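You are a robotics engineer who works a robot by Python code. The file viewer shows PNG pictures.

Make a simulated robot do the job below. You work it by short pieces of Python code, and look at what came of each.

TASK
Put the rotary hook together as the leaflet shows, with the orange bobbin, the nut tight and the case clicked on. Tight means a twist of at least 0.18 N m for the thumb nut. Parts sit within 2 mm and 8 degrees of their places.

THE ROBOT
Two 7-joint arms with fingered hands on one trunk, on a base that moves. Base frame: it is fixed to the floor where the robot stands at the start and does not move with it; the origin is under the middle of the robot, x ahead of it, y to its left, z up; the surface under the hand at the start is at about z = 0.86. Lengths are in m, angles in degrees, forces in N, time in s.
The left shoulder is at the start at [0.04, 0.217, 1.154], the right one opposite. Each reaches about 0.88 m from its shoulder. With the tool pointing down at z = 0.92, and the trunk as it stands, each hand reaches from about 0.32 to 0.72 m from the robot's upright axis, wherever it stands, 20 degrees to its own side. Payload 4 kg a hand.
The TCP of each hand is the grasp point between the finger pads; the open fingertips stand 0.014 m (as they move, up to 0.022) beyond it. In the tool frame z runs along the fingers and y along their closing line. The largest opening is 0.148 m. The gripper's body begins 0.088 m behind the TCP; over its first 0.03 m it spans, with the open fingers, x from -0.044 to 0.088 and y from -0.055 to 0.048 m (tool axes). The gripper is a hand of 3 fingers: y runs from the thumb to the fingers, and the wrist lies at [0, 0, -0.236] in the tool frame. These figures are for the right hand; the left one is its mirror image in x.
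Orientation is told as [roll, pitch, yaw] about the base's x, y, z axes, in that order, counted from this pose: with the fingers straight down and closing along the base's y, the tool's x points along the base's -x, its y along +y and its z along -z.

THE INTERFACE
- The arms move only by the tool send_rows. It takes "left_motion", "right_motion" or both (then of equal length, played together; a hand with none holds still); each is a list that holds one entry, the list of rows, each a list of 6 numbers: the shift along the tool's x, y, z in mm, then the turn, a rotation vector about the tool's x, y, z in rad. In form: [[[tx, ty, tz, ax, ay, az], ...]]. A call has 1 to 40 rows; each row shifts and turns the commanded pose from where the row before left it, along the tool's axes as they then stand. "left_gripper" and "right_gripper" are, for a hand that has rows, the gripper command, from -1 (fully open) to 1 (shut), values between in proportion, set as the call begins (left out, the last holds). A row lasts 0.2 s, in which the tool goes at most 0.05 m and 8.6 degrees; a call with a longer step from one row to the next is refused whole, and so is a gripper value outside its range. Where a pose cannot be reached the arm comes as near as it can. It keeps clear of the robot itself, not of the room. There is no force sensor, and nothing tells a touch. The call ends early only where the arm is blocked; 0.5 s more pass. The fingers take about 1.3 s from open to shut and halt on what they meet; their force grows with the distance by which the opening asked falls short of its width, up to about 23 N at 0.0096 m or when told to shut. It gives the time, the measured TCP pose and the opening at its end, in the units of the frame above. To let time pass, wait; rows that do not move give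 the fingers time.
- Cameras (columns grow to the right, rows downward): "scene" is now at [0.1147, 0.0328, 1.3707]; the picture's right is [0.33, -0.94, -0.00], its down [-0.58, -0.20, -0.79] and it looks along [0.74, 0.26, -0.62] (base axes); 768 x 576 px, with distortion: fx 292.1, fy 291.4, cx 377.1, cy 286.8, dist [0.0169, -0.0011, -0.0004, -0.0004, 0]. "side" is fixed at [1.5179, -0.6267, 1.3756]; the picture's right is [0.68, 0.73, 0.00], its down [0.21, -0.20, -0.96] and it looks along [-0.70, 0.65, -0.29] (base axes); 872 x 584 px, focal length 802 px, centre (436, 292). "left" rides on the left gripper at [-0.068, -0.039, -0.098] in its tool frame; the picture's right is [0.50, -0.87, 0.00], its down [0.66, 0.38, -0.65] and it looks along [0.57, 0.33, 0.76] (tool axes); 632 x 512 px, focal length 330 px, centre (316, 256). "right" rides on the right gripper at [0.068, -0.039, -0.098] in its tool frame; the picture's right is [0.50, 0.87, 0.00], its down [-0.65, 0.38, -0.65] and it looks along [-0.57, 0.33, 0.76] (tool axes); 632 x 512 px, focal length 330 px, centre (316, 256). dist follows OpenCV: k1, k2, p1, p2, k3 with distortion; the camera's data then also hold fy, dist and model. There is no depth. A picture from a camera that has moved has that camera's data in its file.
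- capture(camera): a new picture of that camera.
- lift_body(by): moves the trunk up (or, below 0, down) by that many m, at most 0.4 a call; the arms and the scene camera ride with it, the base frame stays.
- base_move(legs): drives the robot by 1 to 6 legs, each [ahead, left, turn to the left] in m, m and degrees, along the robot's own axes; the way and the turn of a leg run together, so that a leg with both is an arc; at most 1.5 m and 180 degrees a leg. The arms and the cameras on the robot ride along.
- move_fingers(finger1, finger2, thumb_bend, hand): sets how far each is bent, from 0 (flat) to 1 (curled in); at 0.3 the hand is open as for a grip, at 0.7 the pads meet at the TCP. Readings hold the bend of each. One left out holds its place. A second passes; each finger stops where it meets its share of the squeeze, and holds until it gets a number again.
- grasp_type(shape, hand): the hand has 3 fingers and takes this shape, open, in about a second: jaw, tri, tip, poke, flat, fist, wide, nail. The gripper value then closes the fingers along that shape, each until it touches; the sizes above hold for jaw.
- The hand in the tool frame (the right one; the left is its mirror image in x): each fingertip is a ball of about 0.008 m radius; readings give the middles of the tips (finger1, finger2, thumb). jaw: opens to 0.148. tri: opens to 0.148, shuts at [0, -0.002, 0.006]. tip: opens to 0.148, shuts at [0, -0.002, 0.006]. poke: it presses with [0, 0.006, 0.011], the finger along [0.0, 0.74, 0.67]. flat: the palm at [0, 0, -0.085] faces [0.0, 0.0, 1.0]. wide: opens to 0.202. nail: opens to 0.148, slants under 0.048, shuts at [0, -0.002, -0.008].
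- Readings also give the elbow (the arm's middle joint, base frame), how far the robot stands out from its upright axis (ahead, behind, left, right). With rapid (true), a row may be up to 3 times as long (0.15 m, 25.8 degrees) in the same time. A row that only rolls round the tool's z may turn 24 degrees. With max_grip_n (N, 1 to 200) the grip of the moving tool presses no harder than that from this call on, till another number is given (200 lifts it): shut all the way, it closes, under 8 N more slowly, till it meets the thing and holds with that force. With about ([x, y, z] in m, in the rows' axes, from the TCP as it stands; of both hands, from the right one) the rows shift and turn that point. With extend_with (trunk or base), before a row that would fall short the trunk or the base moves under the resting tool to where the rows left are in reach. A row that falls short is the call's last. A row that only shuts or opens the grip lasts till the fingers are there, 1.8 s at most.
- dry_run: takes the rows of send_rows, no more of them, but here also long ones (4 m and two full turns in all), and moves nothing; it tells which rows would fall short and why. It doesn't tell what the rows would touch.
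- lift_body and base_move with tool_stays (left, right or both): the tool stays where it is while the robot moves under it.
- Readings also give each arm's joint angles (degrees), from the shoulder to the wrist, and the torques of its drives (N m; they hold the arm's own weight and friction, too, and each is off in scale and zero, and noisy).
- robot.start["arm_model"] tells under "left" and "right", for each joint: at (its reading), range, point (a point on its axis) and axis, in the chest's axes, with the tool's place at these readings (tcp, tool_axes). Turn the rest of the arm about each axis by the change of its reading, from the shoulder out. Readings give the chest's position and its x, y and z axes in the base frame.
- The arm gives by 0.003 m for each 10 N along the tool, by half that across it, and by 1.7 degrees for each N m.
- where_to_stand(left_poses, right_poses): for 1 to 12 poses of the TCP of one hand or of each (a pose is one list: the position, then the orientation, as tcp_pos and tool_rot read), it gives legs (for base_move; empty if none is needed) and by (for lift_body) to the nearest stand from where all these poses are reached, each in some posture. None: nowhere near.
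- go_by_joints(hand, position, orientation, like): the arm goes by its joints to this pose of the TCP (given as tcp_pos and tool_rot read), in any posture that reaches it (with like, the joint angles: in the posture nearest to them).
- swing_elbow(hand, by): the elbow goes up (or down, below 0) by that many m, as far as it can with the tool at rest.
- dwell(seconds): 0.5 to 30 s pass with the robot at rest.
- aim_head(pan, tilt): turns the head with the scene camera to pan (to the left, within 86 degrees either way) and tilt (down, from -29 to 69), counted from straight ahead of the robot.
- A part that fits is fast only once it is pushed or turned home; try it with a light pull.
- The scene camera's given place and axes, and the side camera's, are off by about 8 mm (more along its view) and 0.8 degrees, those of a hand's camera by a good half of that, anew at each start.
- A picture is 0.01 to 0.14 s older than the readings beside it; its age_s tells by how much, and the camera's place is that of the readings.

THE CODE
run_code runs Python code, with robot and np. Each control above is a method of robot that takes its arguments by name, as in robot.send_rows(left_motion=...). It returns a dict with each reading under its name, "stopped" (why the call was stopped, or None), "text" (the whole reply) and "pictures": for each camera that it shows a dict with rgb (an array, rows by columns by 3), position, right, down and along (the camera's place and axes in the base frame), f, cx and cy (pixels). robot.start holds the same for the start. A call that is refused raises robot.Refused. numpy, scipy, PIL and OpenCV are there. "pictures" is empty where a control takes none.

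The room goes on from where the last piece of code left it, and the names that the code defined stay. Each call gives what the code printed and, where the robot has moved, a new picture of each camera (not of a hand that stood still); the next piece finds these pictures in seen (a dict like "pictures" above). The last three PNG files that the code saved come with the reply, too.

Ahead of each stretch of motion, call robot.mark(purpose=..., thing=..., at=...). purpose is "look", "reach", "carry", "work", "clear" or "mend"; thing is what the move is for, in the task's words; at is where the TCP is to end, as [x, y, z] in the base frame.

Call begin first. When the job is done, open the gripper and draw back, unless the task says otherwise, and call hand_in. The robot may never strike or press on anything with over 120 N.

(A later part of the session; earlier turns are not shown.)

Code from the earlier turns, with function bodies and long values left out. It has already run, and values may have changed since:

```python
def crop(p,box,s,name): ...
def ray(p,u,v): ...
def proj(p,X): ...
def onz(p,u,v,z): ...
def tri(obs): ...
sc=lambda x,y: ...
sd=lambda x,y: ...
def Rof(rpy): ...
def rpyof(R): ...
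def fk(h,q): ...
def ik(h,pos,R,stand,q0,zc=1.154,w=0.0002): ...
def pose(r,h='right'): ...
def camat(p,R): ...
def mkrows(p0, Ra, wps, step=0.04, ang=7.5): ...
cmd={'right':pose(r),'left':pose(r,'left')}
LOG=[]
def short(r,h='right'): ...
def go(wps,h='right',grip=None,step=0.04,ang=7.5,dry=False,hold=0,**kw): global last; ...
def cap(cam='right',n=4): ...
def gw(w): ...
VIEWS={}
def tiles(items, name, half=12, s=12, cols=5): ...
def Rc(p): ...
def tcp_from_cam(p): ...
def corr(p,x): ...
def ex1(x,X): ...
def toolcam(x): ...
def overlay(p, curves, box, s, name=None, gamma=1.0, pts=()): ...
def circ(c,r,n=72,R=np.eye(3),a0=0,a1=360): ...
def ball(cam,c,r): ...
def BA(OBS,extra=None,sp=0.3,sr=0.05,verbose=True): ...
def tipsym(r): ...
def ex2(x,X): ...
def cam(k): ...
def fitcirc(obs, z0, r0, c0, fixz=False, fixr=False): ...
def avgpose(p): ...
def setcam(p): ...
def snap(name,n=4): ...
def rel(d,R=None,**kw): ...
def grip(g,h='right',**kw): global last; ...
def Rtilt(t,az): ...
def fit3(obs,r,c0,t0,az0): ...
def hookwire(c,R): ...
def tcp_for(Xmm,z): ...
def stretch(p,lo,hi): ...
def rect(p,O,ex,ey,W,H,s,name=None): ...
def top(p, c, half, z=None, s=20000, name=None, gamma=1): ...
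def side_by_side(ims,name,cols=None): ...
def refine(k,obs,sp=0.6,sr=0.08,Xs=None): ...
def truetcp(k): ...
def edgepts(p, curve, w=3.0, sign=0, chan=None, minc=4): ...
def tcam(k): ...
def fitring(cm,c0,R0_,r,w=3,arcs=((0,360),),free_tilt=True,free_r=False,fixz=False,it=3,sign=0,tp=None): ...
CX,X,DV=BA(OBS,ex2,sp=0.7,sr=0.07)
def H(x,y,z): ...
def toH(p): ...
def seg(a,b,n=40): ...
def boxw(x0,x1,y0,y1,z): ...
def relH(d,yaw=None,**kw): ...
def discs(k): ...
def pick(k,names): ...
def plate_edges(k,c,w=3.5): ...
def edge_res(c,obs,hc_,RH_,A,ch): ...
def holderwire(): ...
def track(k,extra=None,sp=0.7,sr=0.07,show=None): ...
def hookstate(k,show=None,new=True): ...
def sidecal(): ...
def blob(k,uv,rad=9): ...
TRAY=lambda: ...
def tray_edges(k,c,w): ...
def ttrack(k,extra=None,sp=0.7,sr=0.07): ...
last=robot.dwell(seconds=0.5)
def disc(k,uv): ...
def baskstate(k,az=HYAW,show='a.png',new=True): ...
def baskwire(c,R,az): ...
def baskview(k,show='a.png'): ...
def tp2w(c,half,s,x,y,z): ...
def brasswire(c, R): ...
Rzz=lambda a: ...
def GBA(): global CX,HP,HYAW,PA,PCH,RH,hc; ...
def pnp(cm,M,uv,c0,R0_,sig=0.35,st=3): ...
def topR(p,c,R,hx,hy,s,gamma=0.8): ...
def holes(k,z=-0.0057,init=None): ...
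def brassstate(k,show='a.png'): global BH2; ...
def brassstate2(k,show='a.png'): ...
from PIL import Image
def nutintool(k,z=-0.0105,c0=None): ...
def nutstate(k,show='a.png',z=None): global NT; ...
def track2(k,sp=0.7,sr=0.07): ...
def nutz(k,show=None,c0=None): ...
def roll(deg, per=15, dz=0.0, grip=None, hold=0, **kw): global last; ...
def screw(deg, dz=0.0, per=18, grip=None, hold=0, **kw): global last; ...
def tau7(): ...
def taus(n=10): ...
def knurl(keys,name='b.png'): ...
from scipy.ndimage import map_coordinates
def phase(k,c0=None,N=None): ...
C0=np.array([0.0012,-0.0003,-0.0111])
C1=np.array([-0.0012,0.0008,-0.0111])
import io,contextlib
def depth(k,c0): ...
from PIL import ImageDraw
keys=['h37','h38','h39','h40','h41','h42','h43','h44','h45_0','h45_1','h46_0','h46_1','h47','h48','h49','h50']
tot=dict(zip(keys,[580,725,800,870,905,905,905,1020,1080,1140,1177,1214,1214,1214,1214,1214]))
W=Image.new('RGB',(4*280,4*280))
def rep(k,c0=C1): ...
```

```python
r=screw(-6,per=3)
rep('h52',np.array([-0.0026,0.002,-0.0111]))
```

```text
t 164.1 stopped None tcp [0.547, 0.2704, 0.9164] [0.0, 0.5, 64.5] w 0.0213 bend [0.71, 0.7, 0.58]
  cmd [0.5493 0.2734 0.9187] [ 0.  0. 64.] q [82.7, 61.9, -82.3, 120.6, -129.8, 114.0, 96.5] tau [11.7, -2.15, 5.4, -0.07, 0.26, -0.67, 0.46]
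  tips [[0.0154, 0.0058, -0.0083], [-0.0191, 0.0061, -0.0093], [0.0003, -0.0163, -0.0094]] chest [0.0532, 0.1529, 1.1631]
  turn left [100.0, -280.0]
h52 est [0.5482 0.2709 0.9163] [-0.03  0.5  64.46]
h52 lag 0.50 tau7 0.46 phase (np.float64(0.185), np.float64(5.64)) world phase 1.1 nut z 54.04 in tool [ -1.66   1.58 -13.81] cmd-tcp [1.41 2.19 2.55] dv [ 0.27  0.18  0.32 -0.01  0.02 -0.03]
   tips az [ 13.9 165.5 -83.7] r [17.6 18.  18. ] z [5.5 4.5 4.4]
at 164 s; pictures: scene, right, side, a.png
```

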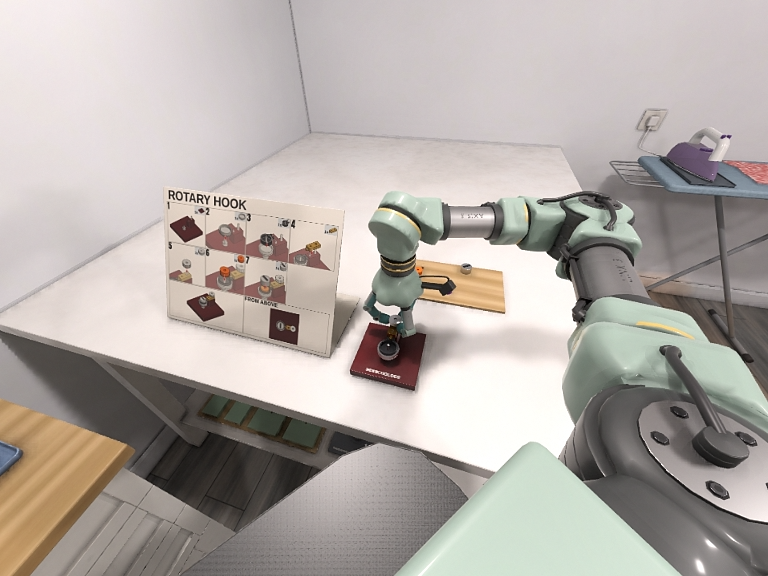

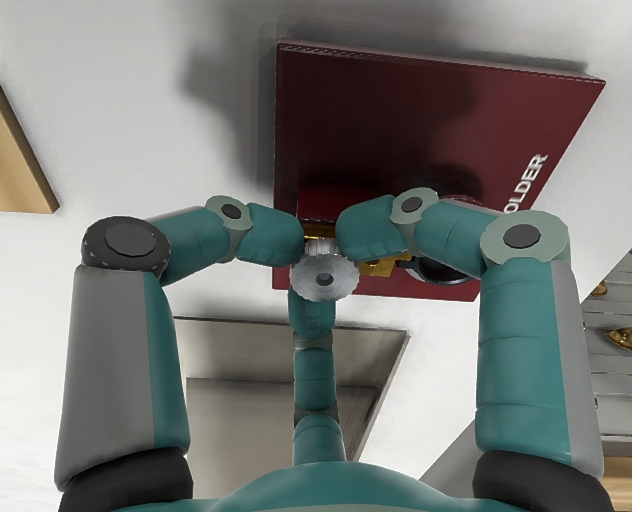

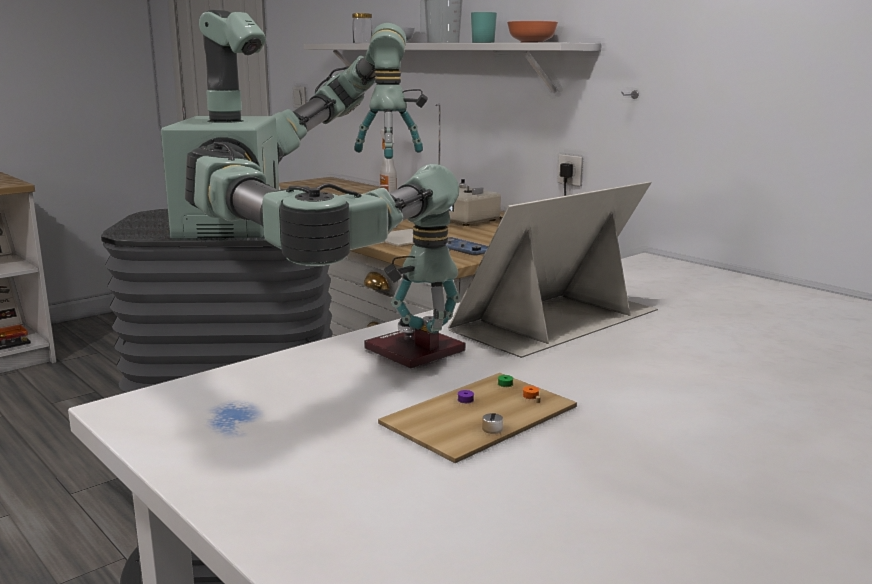

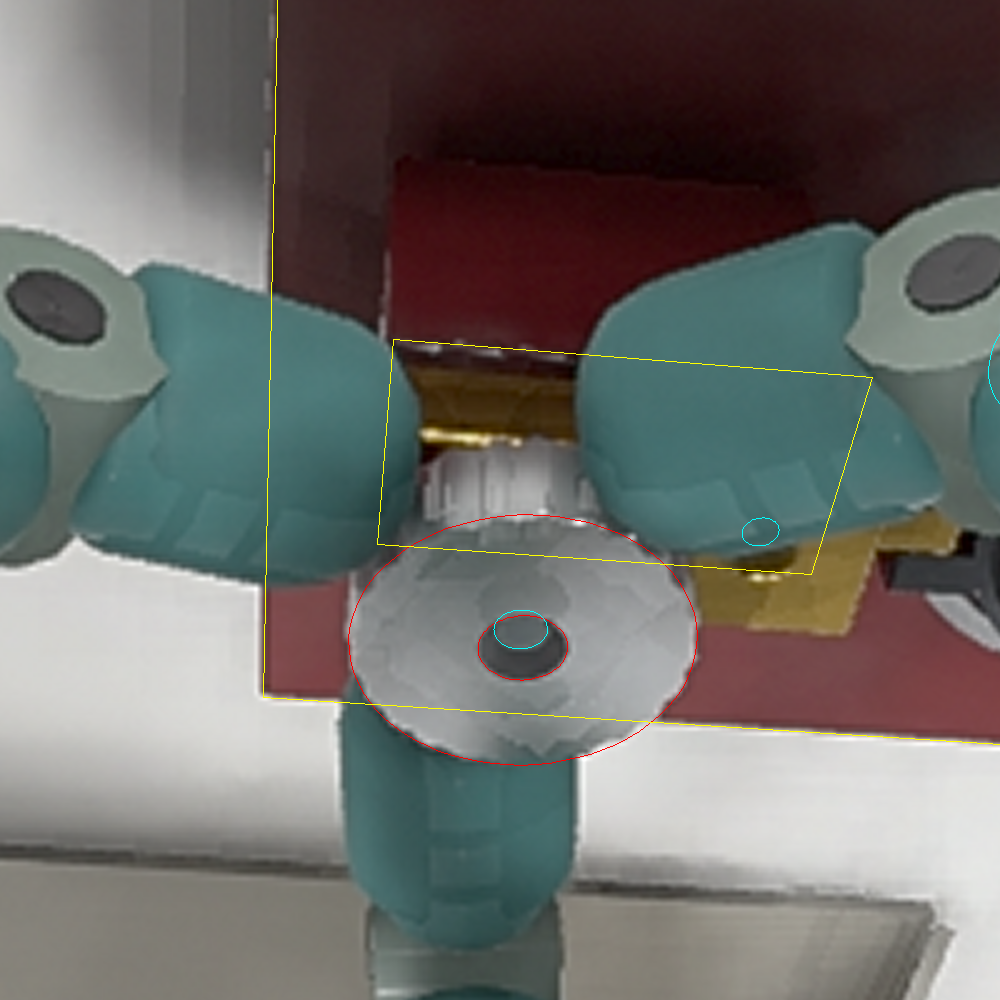

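```python
r=grip(gw(0.031))
r=screw(48,dz=2.7,per=20)
rep('h53',np.array([0.0,0.0,-0.0111]))
```

```text
t 165.1 stopped None tcp [0.5454, 0.2724, 0.9166] [0.0, 0.4, 64.1] w 0.0287 bend [0.68, 0.67, 0.55]
  cmd [0.5493 0.2734 0.9187] [ 0.  0. 64.] q [82.7, 61.8, -82.1, 120.5, -129.8, 114.0, 97.1] tau [11.52, -0.21, 4.08, -0.01, 0.12, -0.16, 0.18]
  tips [[0.0205, 0.0069, -0.0092], [-0.0223, 0.0075, -0.008], [-0.0001, -0.022, -0.0092]] chest [0.0518, 0.1549, 1.1629]
t 166.3 stopped None tcp [0.5469, 0.2738, 0.9188] [0.1, 0.0, 112.1] w 0.0306 bend [0.67, 0.67, 0.55]
  cmd [0.5493 0.2734 0.9214] [  0.   0. 112.] q [87.9, 62.2, -88.3, 120.7, -126.4, 109.8, 51.3] tau [11.5, -0.08, 3.9, -0.19, 0.17, -0.19, 0.14]
  tips [[0.0204, 0.0106, -0.0082], [-0.0198, 0.012, -0.0083], [0.0001, -0.0228, -0.0081]] chest [0.0518, 0.1548, 1.1629]
  turn left [150.0, -230.0]
h53 est [0.5473 0.2742 0.9195] [  0.09  -0.04 112.08]
h53 lag 0.08 tau7 0.14 phase (np.float64(0.167), np.float64(7.94)) world phase 0.9 nut z 54.47 in tool [  0.53  -0.19 -10.15] cmd-tcp [ 2.47 -0.42  1.18] dv [ 0.56  0.55 -0.51 -0.02  0.01  0.01]
   tips az [ 28.5 149.  -91.1] r [22.6 23.7 22.6] z [2.  1.9 2.1]
at 166 s; pictures: scene, right, side, a.png
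```

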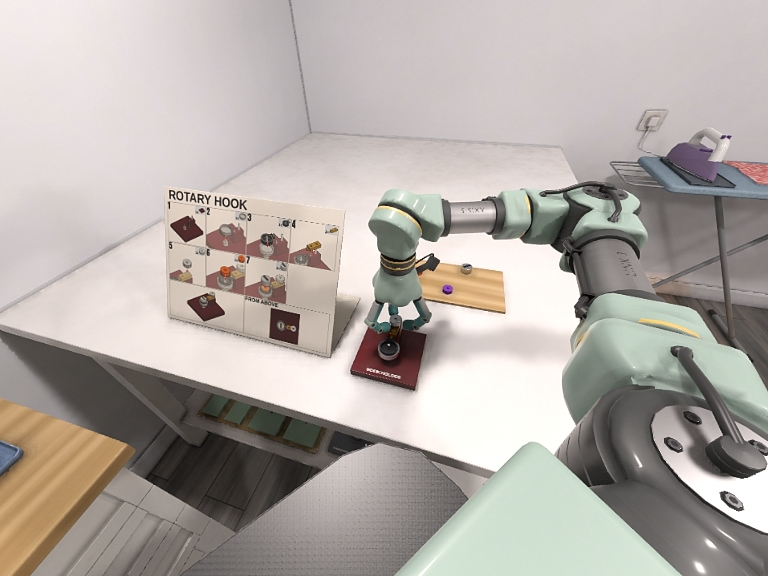

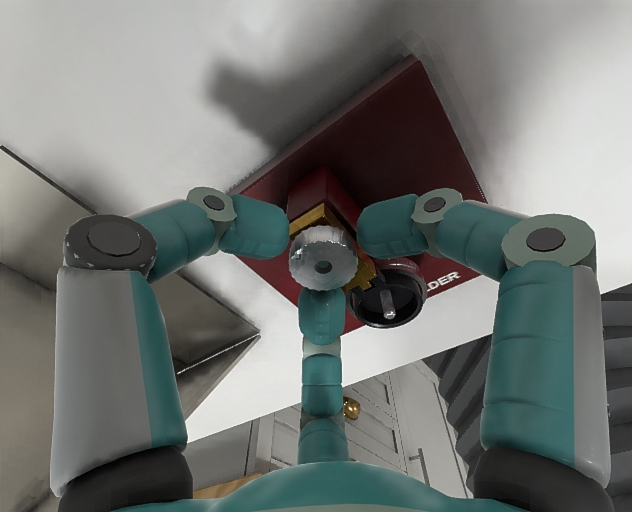

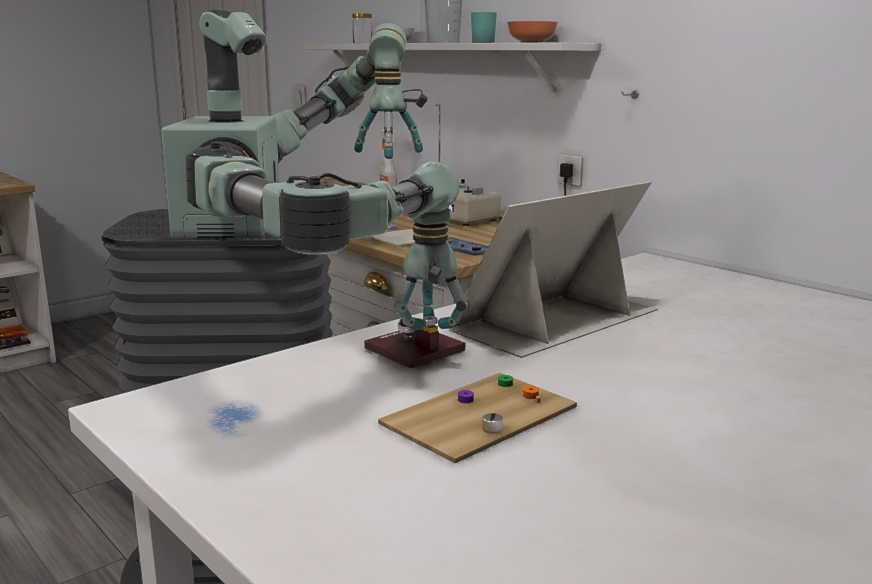

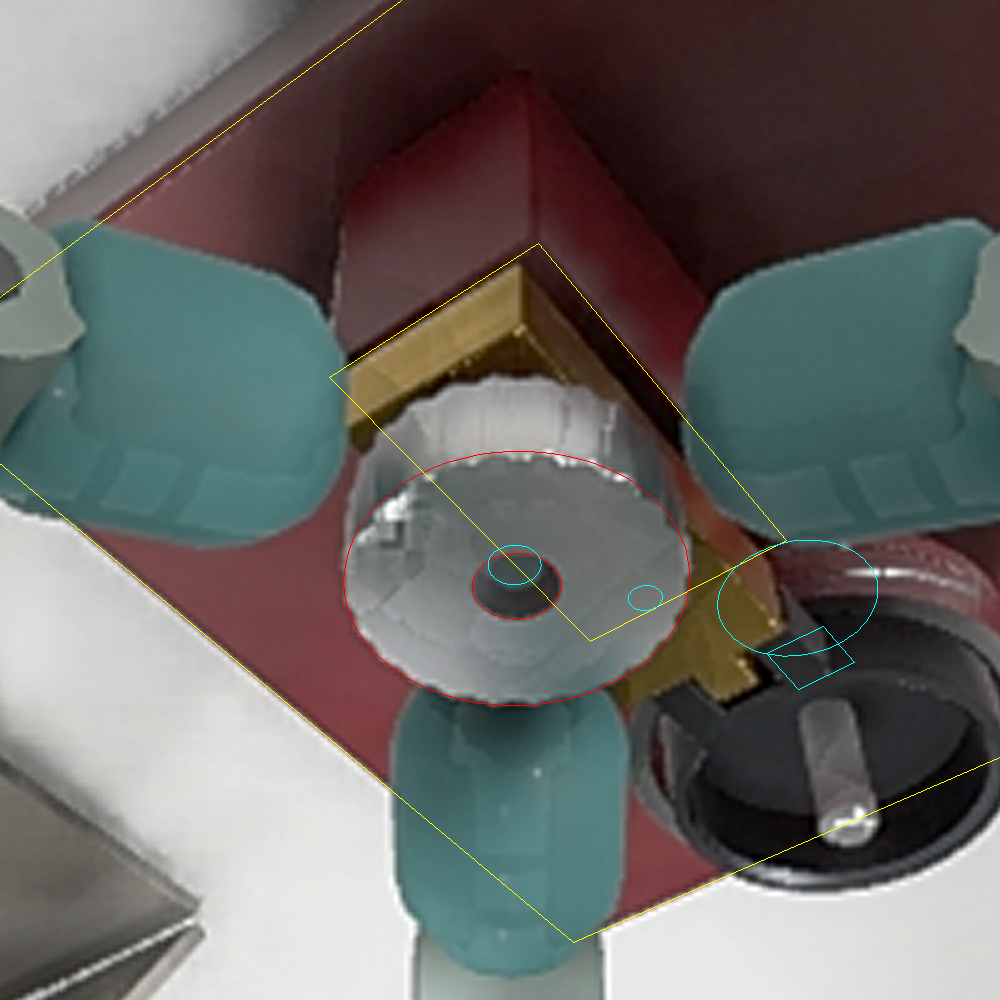

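```python
C2=np.array([0.001,-0.0003,-0.0111])
r=grip(gw(0.016),max_grip_n=13)
rep('h54',C2)
r=screw(-19,per=7)
rep('h55',C2)
```

```text
t 167.9 stopped None tcp [0.5462, 0.2747, 0.9204] [0.1, 0.0, 112.0] w 0.0229 bend [0.7, 0.71, 0.57]
  cmd [0.5493 0.2734 0.9214] [  0.   0. 112.] q [87.8, 62.2, -88.3, 120.8, -126.5, 109.7, 51.5] tau [12.08, -0.63, 4.77, -0.37, -0.04, -0.34, 0.2]
  tips [[0.0161, 0.009, -0.0094], [-0.0155, 0.0085, -0.0089], [-0.0006, -0.0188, -0.0092]] chest [0.052, 0.1547, 1.1629]
h54 est [0.546  0.2739 0.9201] [  0.13  -0.02 111.97]
h54 lag -0.03 tau7 0.2 phase (np.float64(0.132), np.float64(7.67)) world phase 0.7 nut z 54.44 in tool [  0.28  -0.38 -10.85] cmd-tcp [ 2.56 -0.09  1.91] dv [-0.17 -0.95 -0.13  0.02 -0.02 -0.01]
   tips az [ 30.7 150.6 -92.7] r [18.4 18.1 18.4] z [1.5 2.  1.7]
t 169.1 stopped None tcp [0.546, 0.275, 0.9207] [0.3, -0.1, 92.9] w 0.0226 bend [0.71, 0.71, 0.57]
  cmd [0.5493 0.2734 0.9214] [ 0.  0. 93.] q [86.1, 62.1, -86.7, 120.7, -127.4, 110.5, 70.1] tau [12.64, -1.09, 5.01, -0.52, -0.06, -0.53, 0.33]
  tips [[0.0166, 0.0068, -0.0085], [-0.0142, 0.0105, -0.0089], [-0.0006, -0.0188, -0.0092]] chest [0.0534, 0.1542, 1.1651]
  turn left [130.0, -250.0]
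h55 est [0.5468 0.2743 0.9207] [ 0.32 -0.04 92.93]
h55 lag -0.06 tau7 0.33 phase (np.float64(0.125), np.float64(5.03)) world phase 2.1 nut z 53.99 in tool [  0.13  -0.44 -10.06] cmd-tcp [ 2.54 -0.16  1.57] dv [ 0.4  -0.94  0.28  0.03  0.01 -0.01]
   tips az [ 23.7 142.6 -92.3] r [18.  18.  18.4] z [1.6 1.2 0.9]
at 169 s; pictures: scene, right, side, a.png
```

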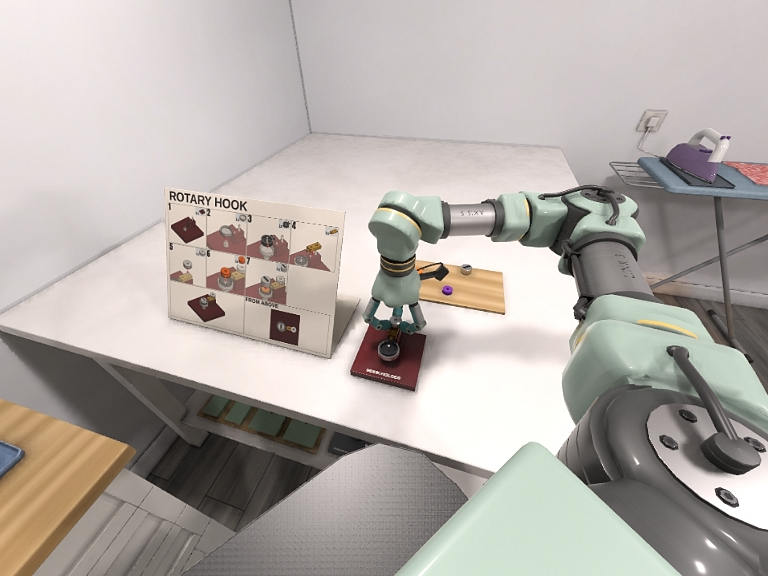

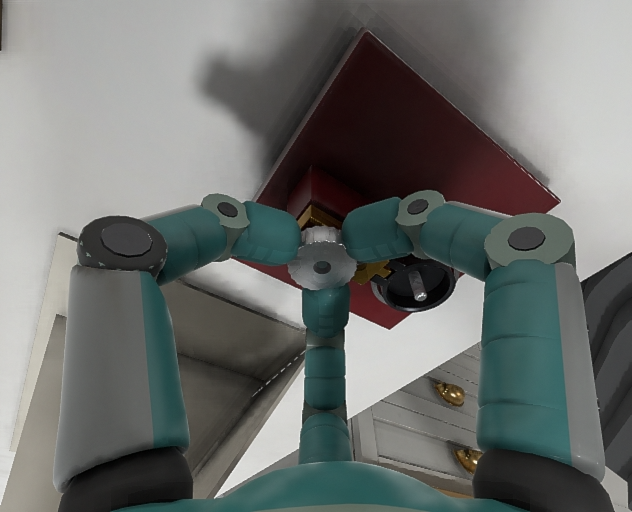

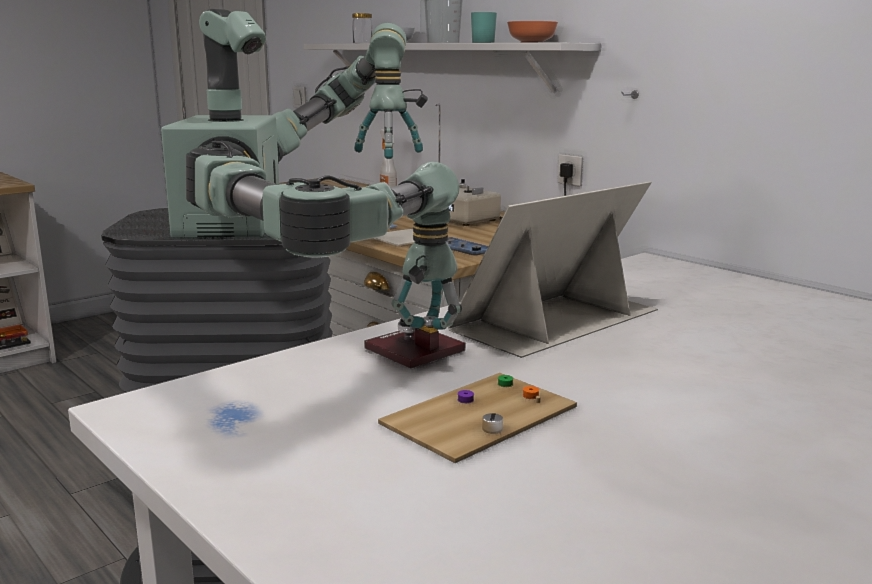

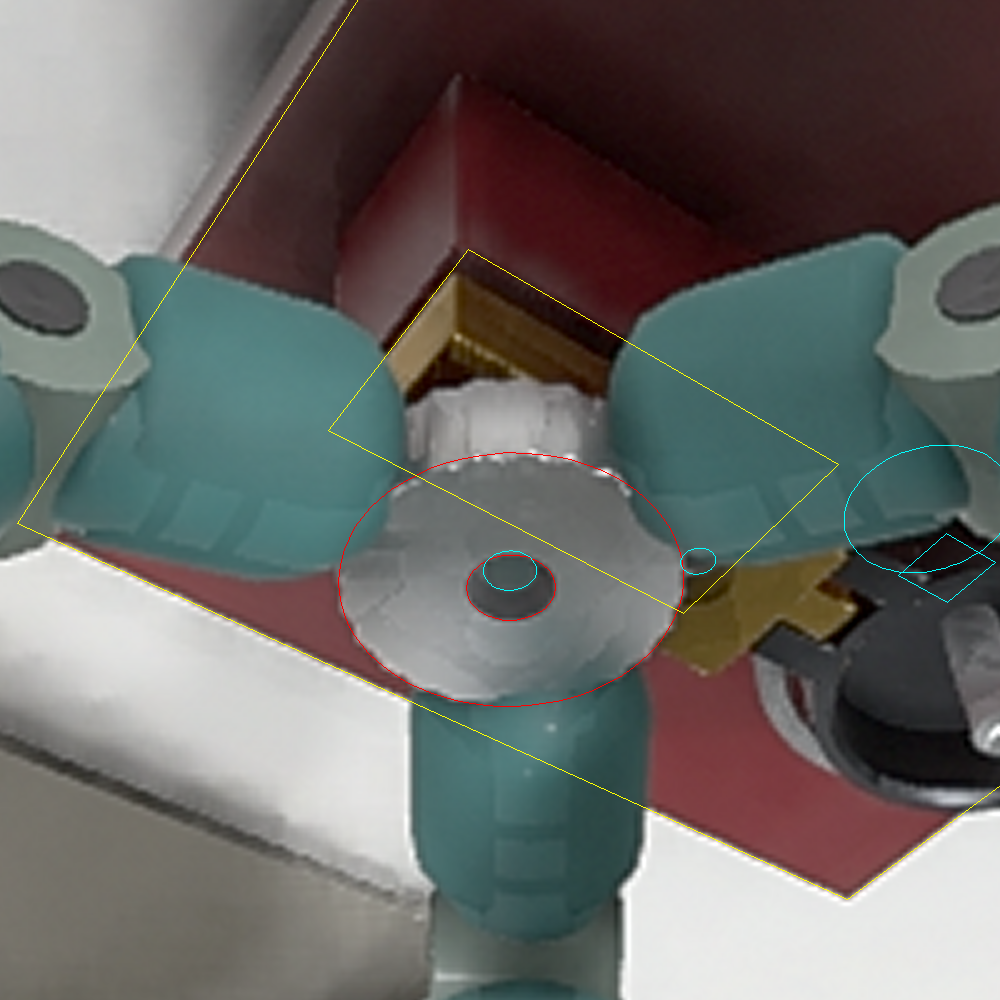

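```python
def avg(n=4):
    global last
    T=[]
    for i in range(n):
        r=robot.dwell(seconds=0.5); T.append(r['right_joint torques'][6]); last=r
    print('tau7',T,'mean %.3f'%np.mean(T),'yaw',r['right_tool_rot'],'t',r['time']); return np.mean(T)
free=[l['right_joint torques'][6] for l in LOG if l['time']<149]
print(len(free),np.mean(free),np.std(free))
r=robot.dry_run(right_motion=[[[0.]*6]]); print(r.keys())
avg(3)
```

```text
87 0.15068965517241376 0.046157977192483025
dict_keys(['stopped', 'text', 'every row is in reach', 'right fingertips at the last pose, as now bent (base frame)', 'pictures'])
tau7 [0.17, 0.26, 0.22] mean 0.217 yaw [0.1, 0.0, 93.1] t 170.6
at 171 s; pictures: scene, side
```

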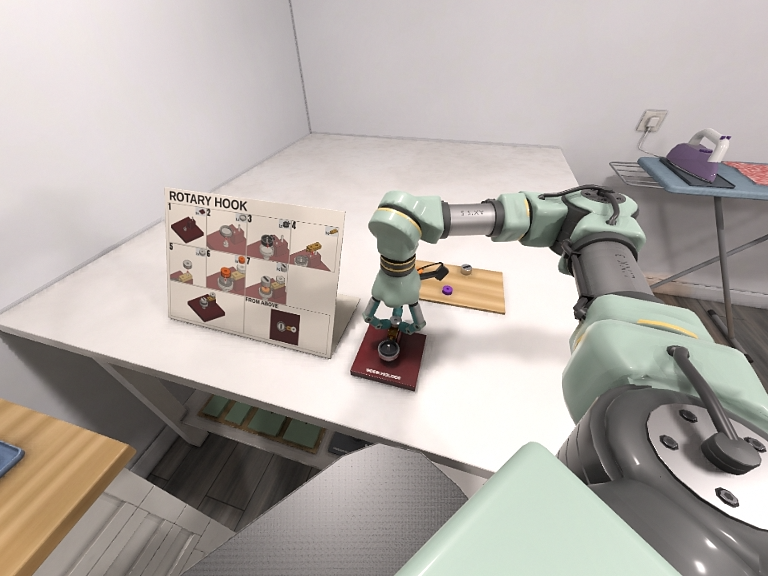

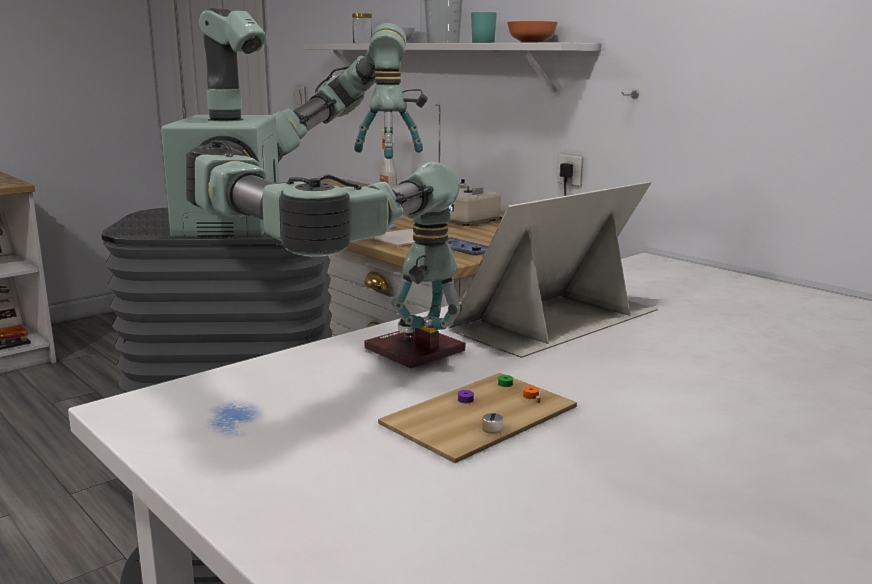

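```python
r=screw(-19,per=10)
rep('h56',C2); print(r['right_fingertips'])
```

```text
t 171.6 stopped None tcp [0.5473, 0.2738, 0.9206] [0.1, 0.5, 74.5] w 0.0223 bend [0.71, 0.71, 0.57]
  cmd [0.5493 0.2734 0.9214] [ 0. -0. 74.] q [84.1, 61.7, -83.9, 120.4, -128.9, 113.0, 87.2] tau [11.37, 0.49, 4.98, -0.02, 0.14, -0.21, 0.33]
  tips [[0.0165, 0.0058, -0.0089], [-0.0142, 0.0099, -0.0094], [-0.0002, -0.0184, -0.0087]] chest [0.0535, 0.1543, 1.1649]
  turn left [110.0, -270.0]
h56 est [0.5475 0.274  0.9209] [ 0.12  0.47 74.52]
h56 lag 0.55 tau7 0.33 phase (np.float64(0.106), np.float64(3.15)) world phase 3.6 nut z 53.78 in tool [-0.    0.13 -9.05] cmd-tcp [ 1.65 -0.08  0.77] dv [-0.04 -0.63 -0.16 -0.01  0.01 -0.02]
   tips az [ 19.  145.5 -90.6] r [17.5 17.2 18.5] z [ 0.1 -0.4  0.3]
[[0.0165, 0.0058, -0.0089], [-0.0142, 0.0099, -0.0094], [-0.0002, -0.0184, -0.0087]]
at 172 s; pictures: scene, right, side, a.png
```

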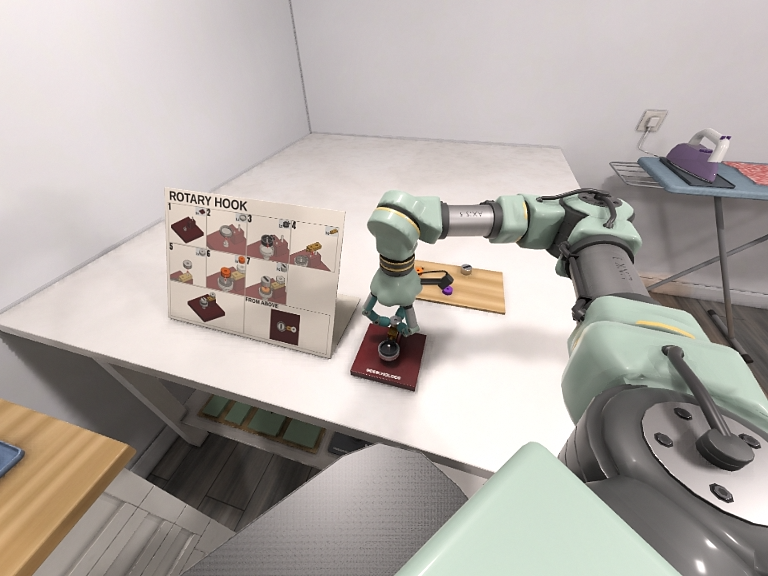

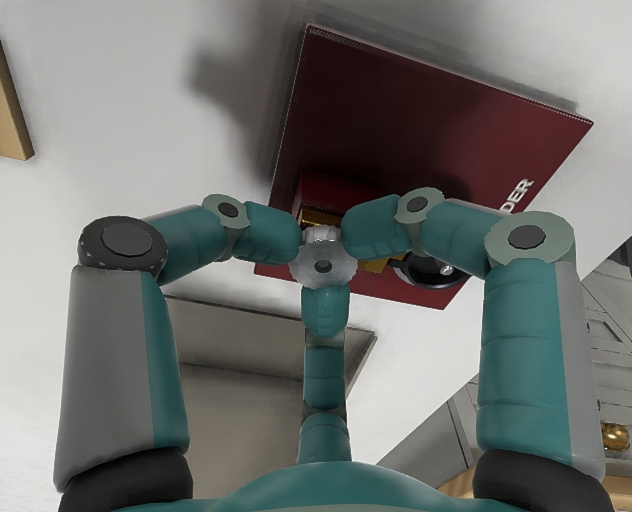

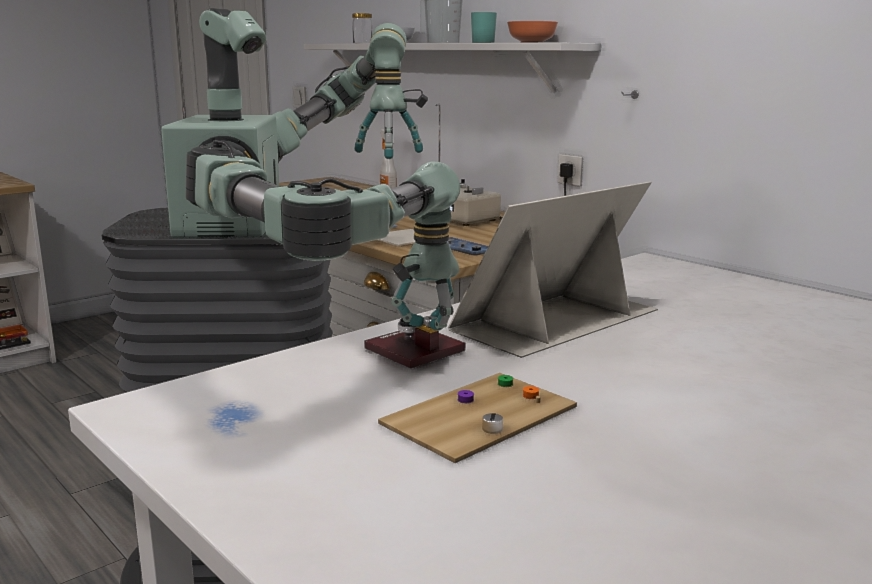

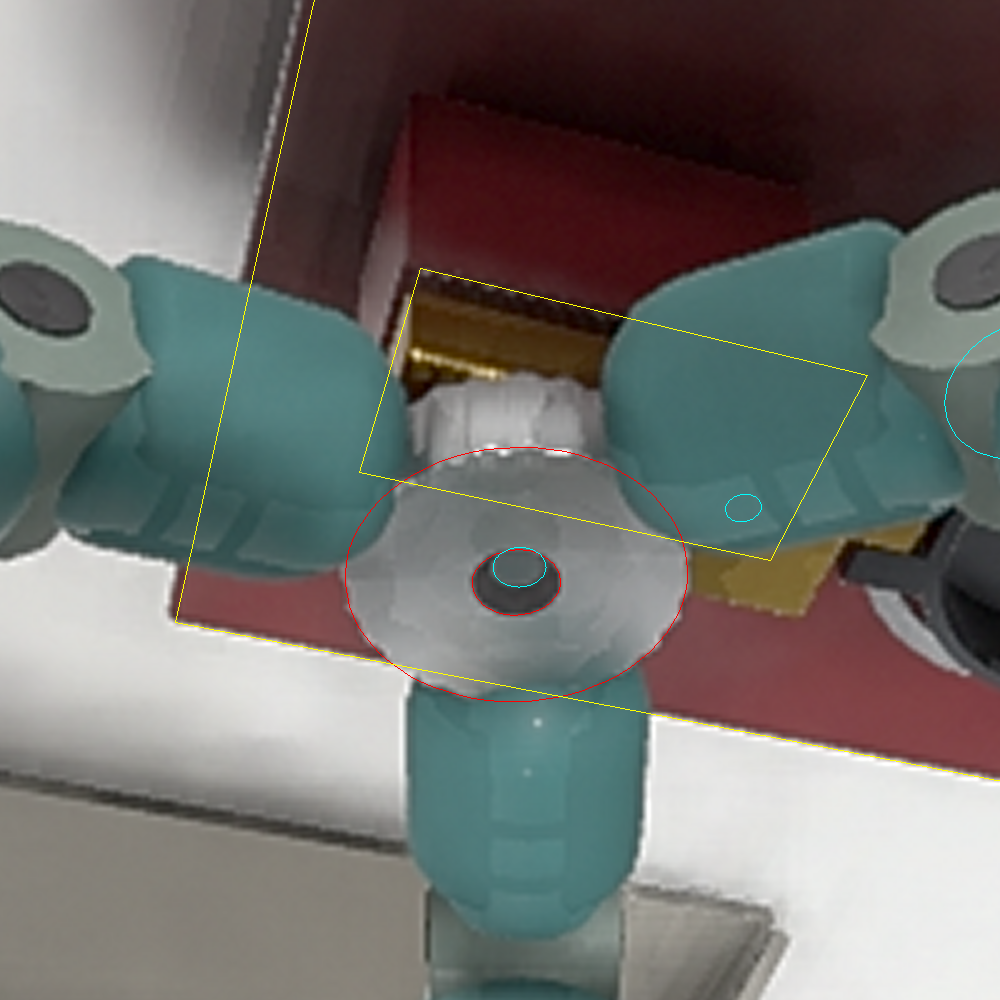

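```python
def strip(k,c0):
    tc=tcam(k)
    with contextlib.redirect_stdout(io.StringIO()):
        c,_,rr,pts=fitring(tc,c0,np.eye(3),0.0033,w=3,free_tilt=False,free_r=True,fixz=True)
    # true depth from tracking
    t,R=truetcp(k); o=tc['position']; zt=(R.T@(H(41.07,0,54.15)-t))[2]; c=o+(c-o)*(zt-o[2])/(c[2]-o[2])
    g=VIEWS[k]['rgb'].astype(float); an=np.radians(np.arange(-90,270,0.25)); rs=np.linspace(14.5,11,42)/1000
    A,Rr=np.meshgrid(an,rs); P=c+np.stack([Rr*np.cos(A),Rr*np.sin(A),0*A],-1).reshape(-1,3); uv=proj(tc,P)
    im=np.stack([map_coordinates(g[:,:,j],[uv[:,1]-0.5,uv[:,0]-0.5],order=3) for j in range(3)],1).reshape(len(rs),len(an),3)
    # side face bottom edge
    zs=np.linspace(12,7.5,36)/1000; A,Z=np.meshgrid(an,zs); P=c+np.stack([0.0128*np.cos(A),0.0128*np.sin(A),Z],-1).reshape(-1,3); uv=proj(tc,P)
    im2=np.stack([map_coordinates(g[:,:,j],[uv[:,1]-0.5,uv[:,0]-0.5],order=3) for j in range(3)],1).reshape(len(zs),len(an),3)
    im2[:,(an>np.radians(20))&(an<np.radians(265))]=0
    return np.clip(np.r_[im2,im]*1.2,0,255).astype(np.uint8),rpyof(R)[2]
ks=[('h44',C0),('h45_0',C0),('h45_1',C0),('h46_0',C0),('h46_1',C0),('h47',C1),('h50',C1),('h53',C2),('h54',C2),('h55',C2),('h56',C2)]
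W=Image.new('RGB',(1440,len(ks)*84)); d=ImageDraw.Draw(W)
for i,(k,c0) in enumerate(ks):
    im,psi=strip(k,c0); W.paste(Image.fromarray(im),(0,i*84)); d.text((500,i*84+5),k+' %.1f'%psi,fill='yellow')
    for a in np.arange(-90,270,15):
        x=((a+psi+0.7+90)%360)*4; d.line([(x,i*84+76),(x,i*84+83)],fill='red',width=2); d.line([(x,i*84+32),(x,i*84+39)],fill='red',width=2)
W.save('b.png')
```

```text
at 172 s; pictures: b.png
```

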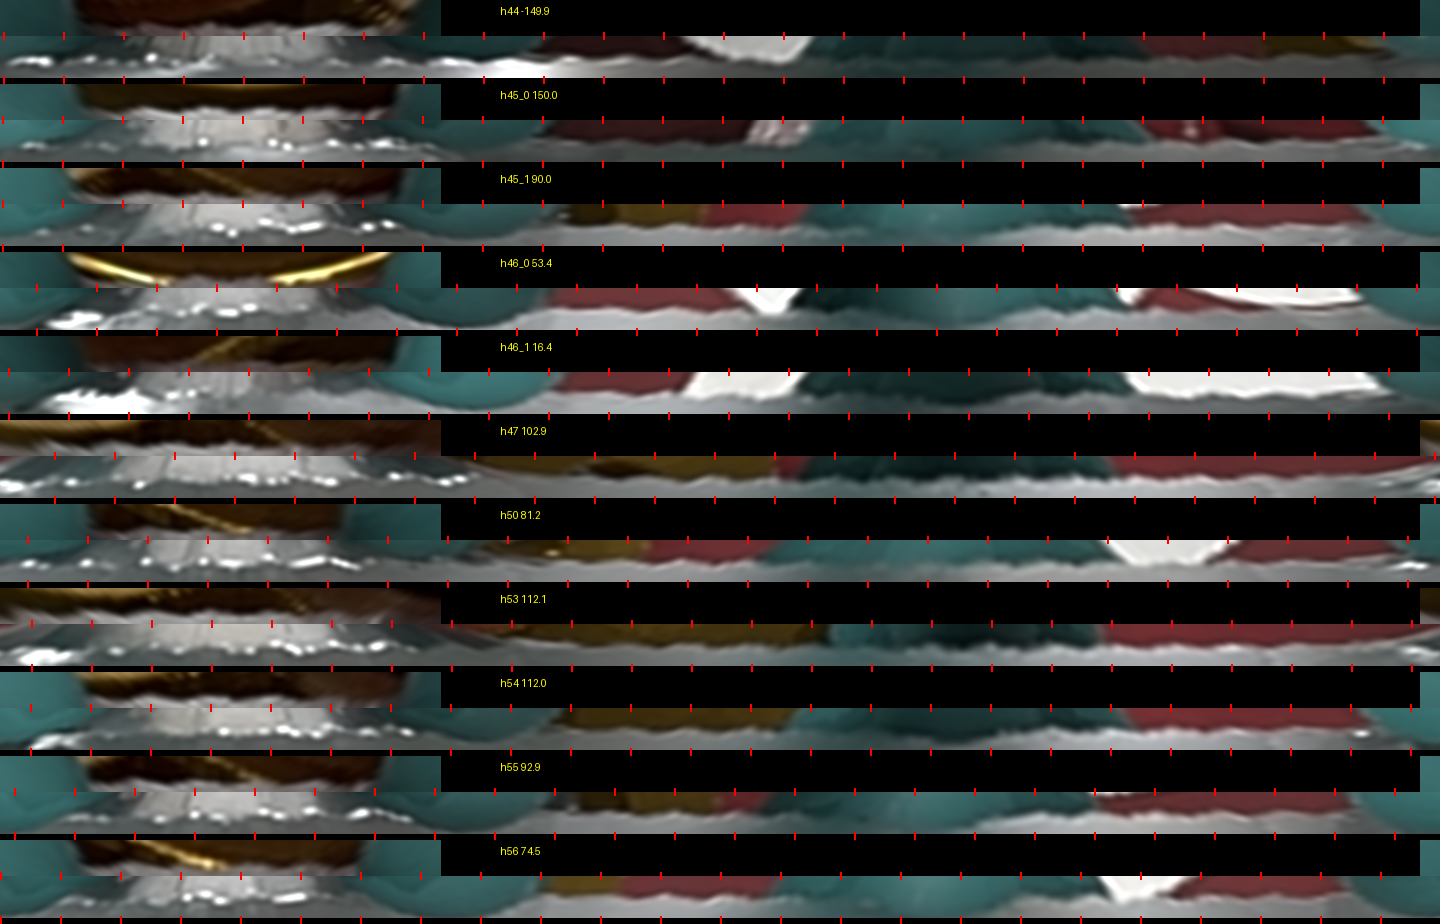

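```python
r=screw(-22.5,dz=-1.0,per=8,grip=gw(0.013),max_grip_n=18)
rep('h57',C2); print(r['right_fingertips'])
```

```text
t 172.7 stopped None tcp [0.5468, 0.2724, 0.9207] [-0.2, 0.4, 51.8] w 0.0215 bend [0.71, 0.71, 0.58]
  cmd [0.5493 0.2734 0.9204] [ 0.   0.  51.5] q [81.1, 61.7, -80.1, 120.5, -131.1, 115.4, 108.7] tau [11.13, -1.01, 5.01, 0.15, 0.18, -0.5, 0.42]
  tips [[0.0175, 0.0056, -0.0101], [-0.0167, 0.0059, -0.0101], [-0.0002, -0.0171, -0.0094]] chest [0.0536, 0.1537, 1.1649]
  turn left [90.0, -290.0]
h57 est [0.5481 0.2725 0.921 ] [-0.19  0.31 51.74]
h57 lag 0.26 tau7 0.42 phase (np.float64(0.205), np.float64(4.02)) world phase 12.3 nut z 54.38 in tool [ -0.06   0.87 -10.87] cmd-tcp [1.46 0.54 0.99] dv [ 0.43 -0.63  1.34  0.06 -0.03 -0.06]
   tips az [ 15.1 163.2 -90.5] r [18.2 17.4 18. ] z [0.8 0.8 1.5]
[[0.0175, 0.0056, -0.0101], [-0.0167, 0.0059, -0.0101], [-0.0002, -0.0171, -0.0094]]
at 173 s; pictures: scene, right, side, a.png
```

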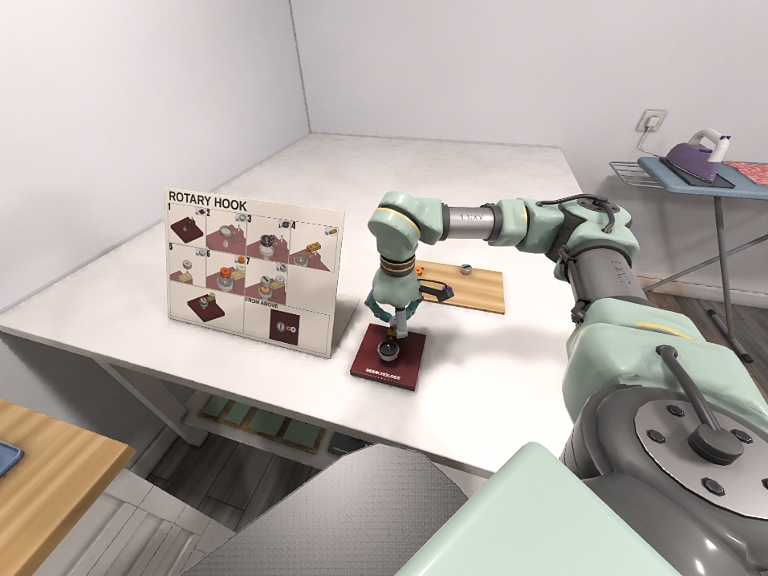

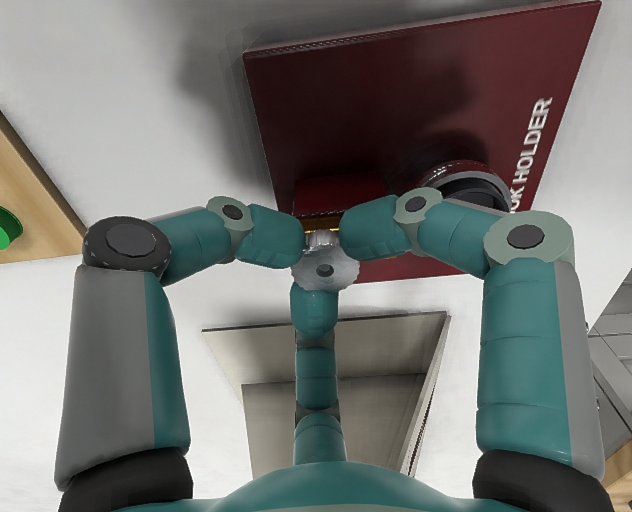

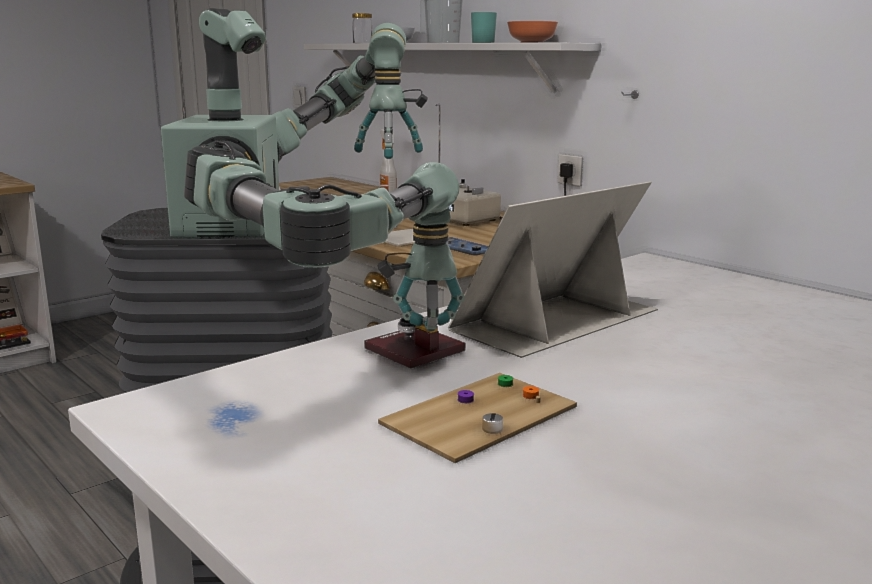

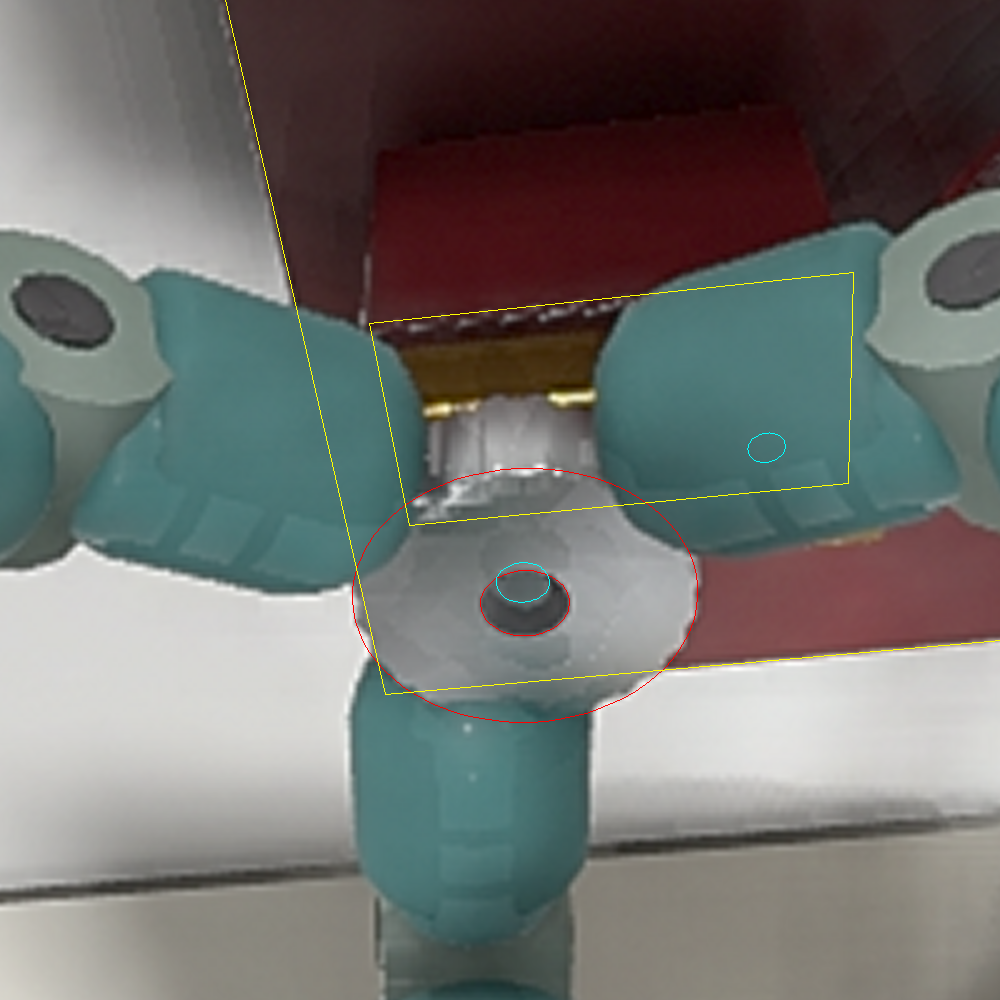

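```python
avg(3)
ks=[('h53',C2),('h54',C2),('h55',C2),('h56',C2),('h57',C2)]
def strips(ks):
    W=Image.new('RGB',(1440,len(ks)*168)); d=ImageDraw.Draw(W)
    for i,(k,c0) in enumerate(ks):
        im,psi=strip(k,c0); W.paste(Image.fromarray(im).resize((1440,156)),(0,i*168)); d.text((500,i*168+5),k+' %.1f'%psi,fill='yellow')
        for a in np.arange(-90,270,15):
            x=((a+psi+0.7+90)%360)*4; d.line([(x,i*168+135),(x,i*168+160)],fill='red',width=2); d.line([(x,i*168+64),(x,i*168+78)],fill='red',width=2)
    W.save('b.png')
strips(ks)
```

```text
tau7 [0.39, 0.26, 0.23] mean 0.293 yaw [-0.2, 0.3, 51.6] t 174.2
at 174 s; pictures: scene, side, b.png
```

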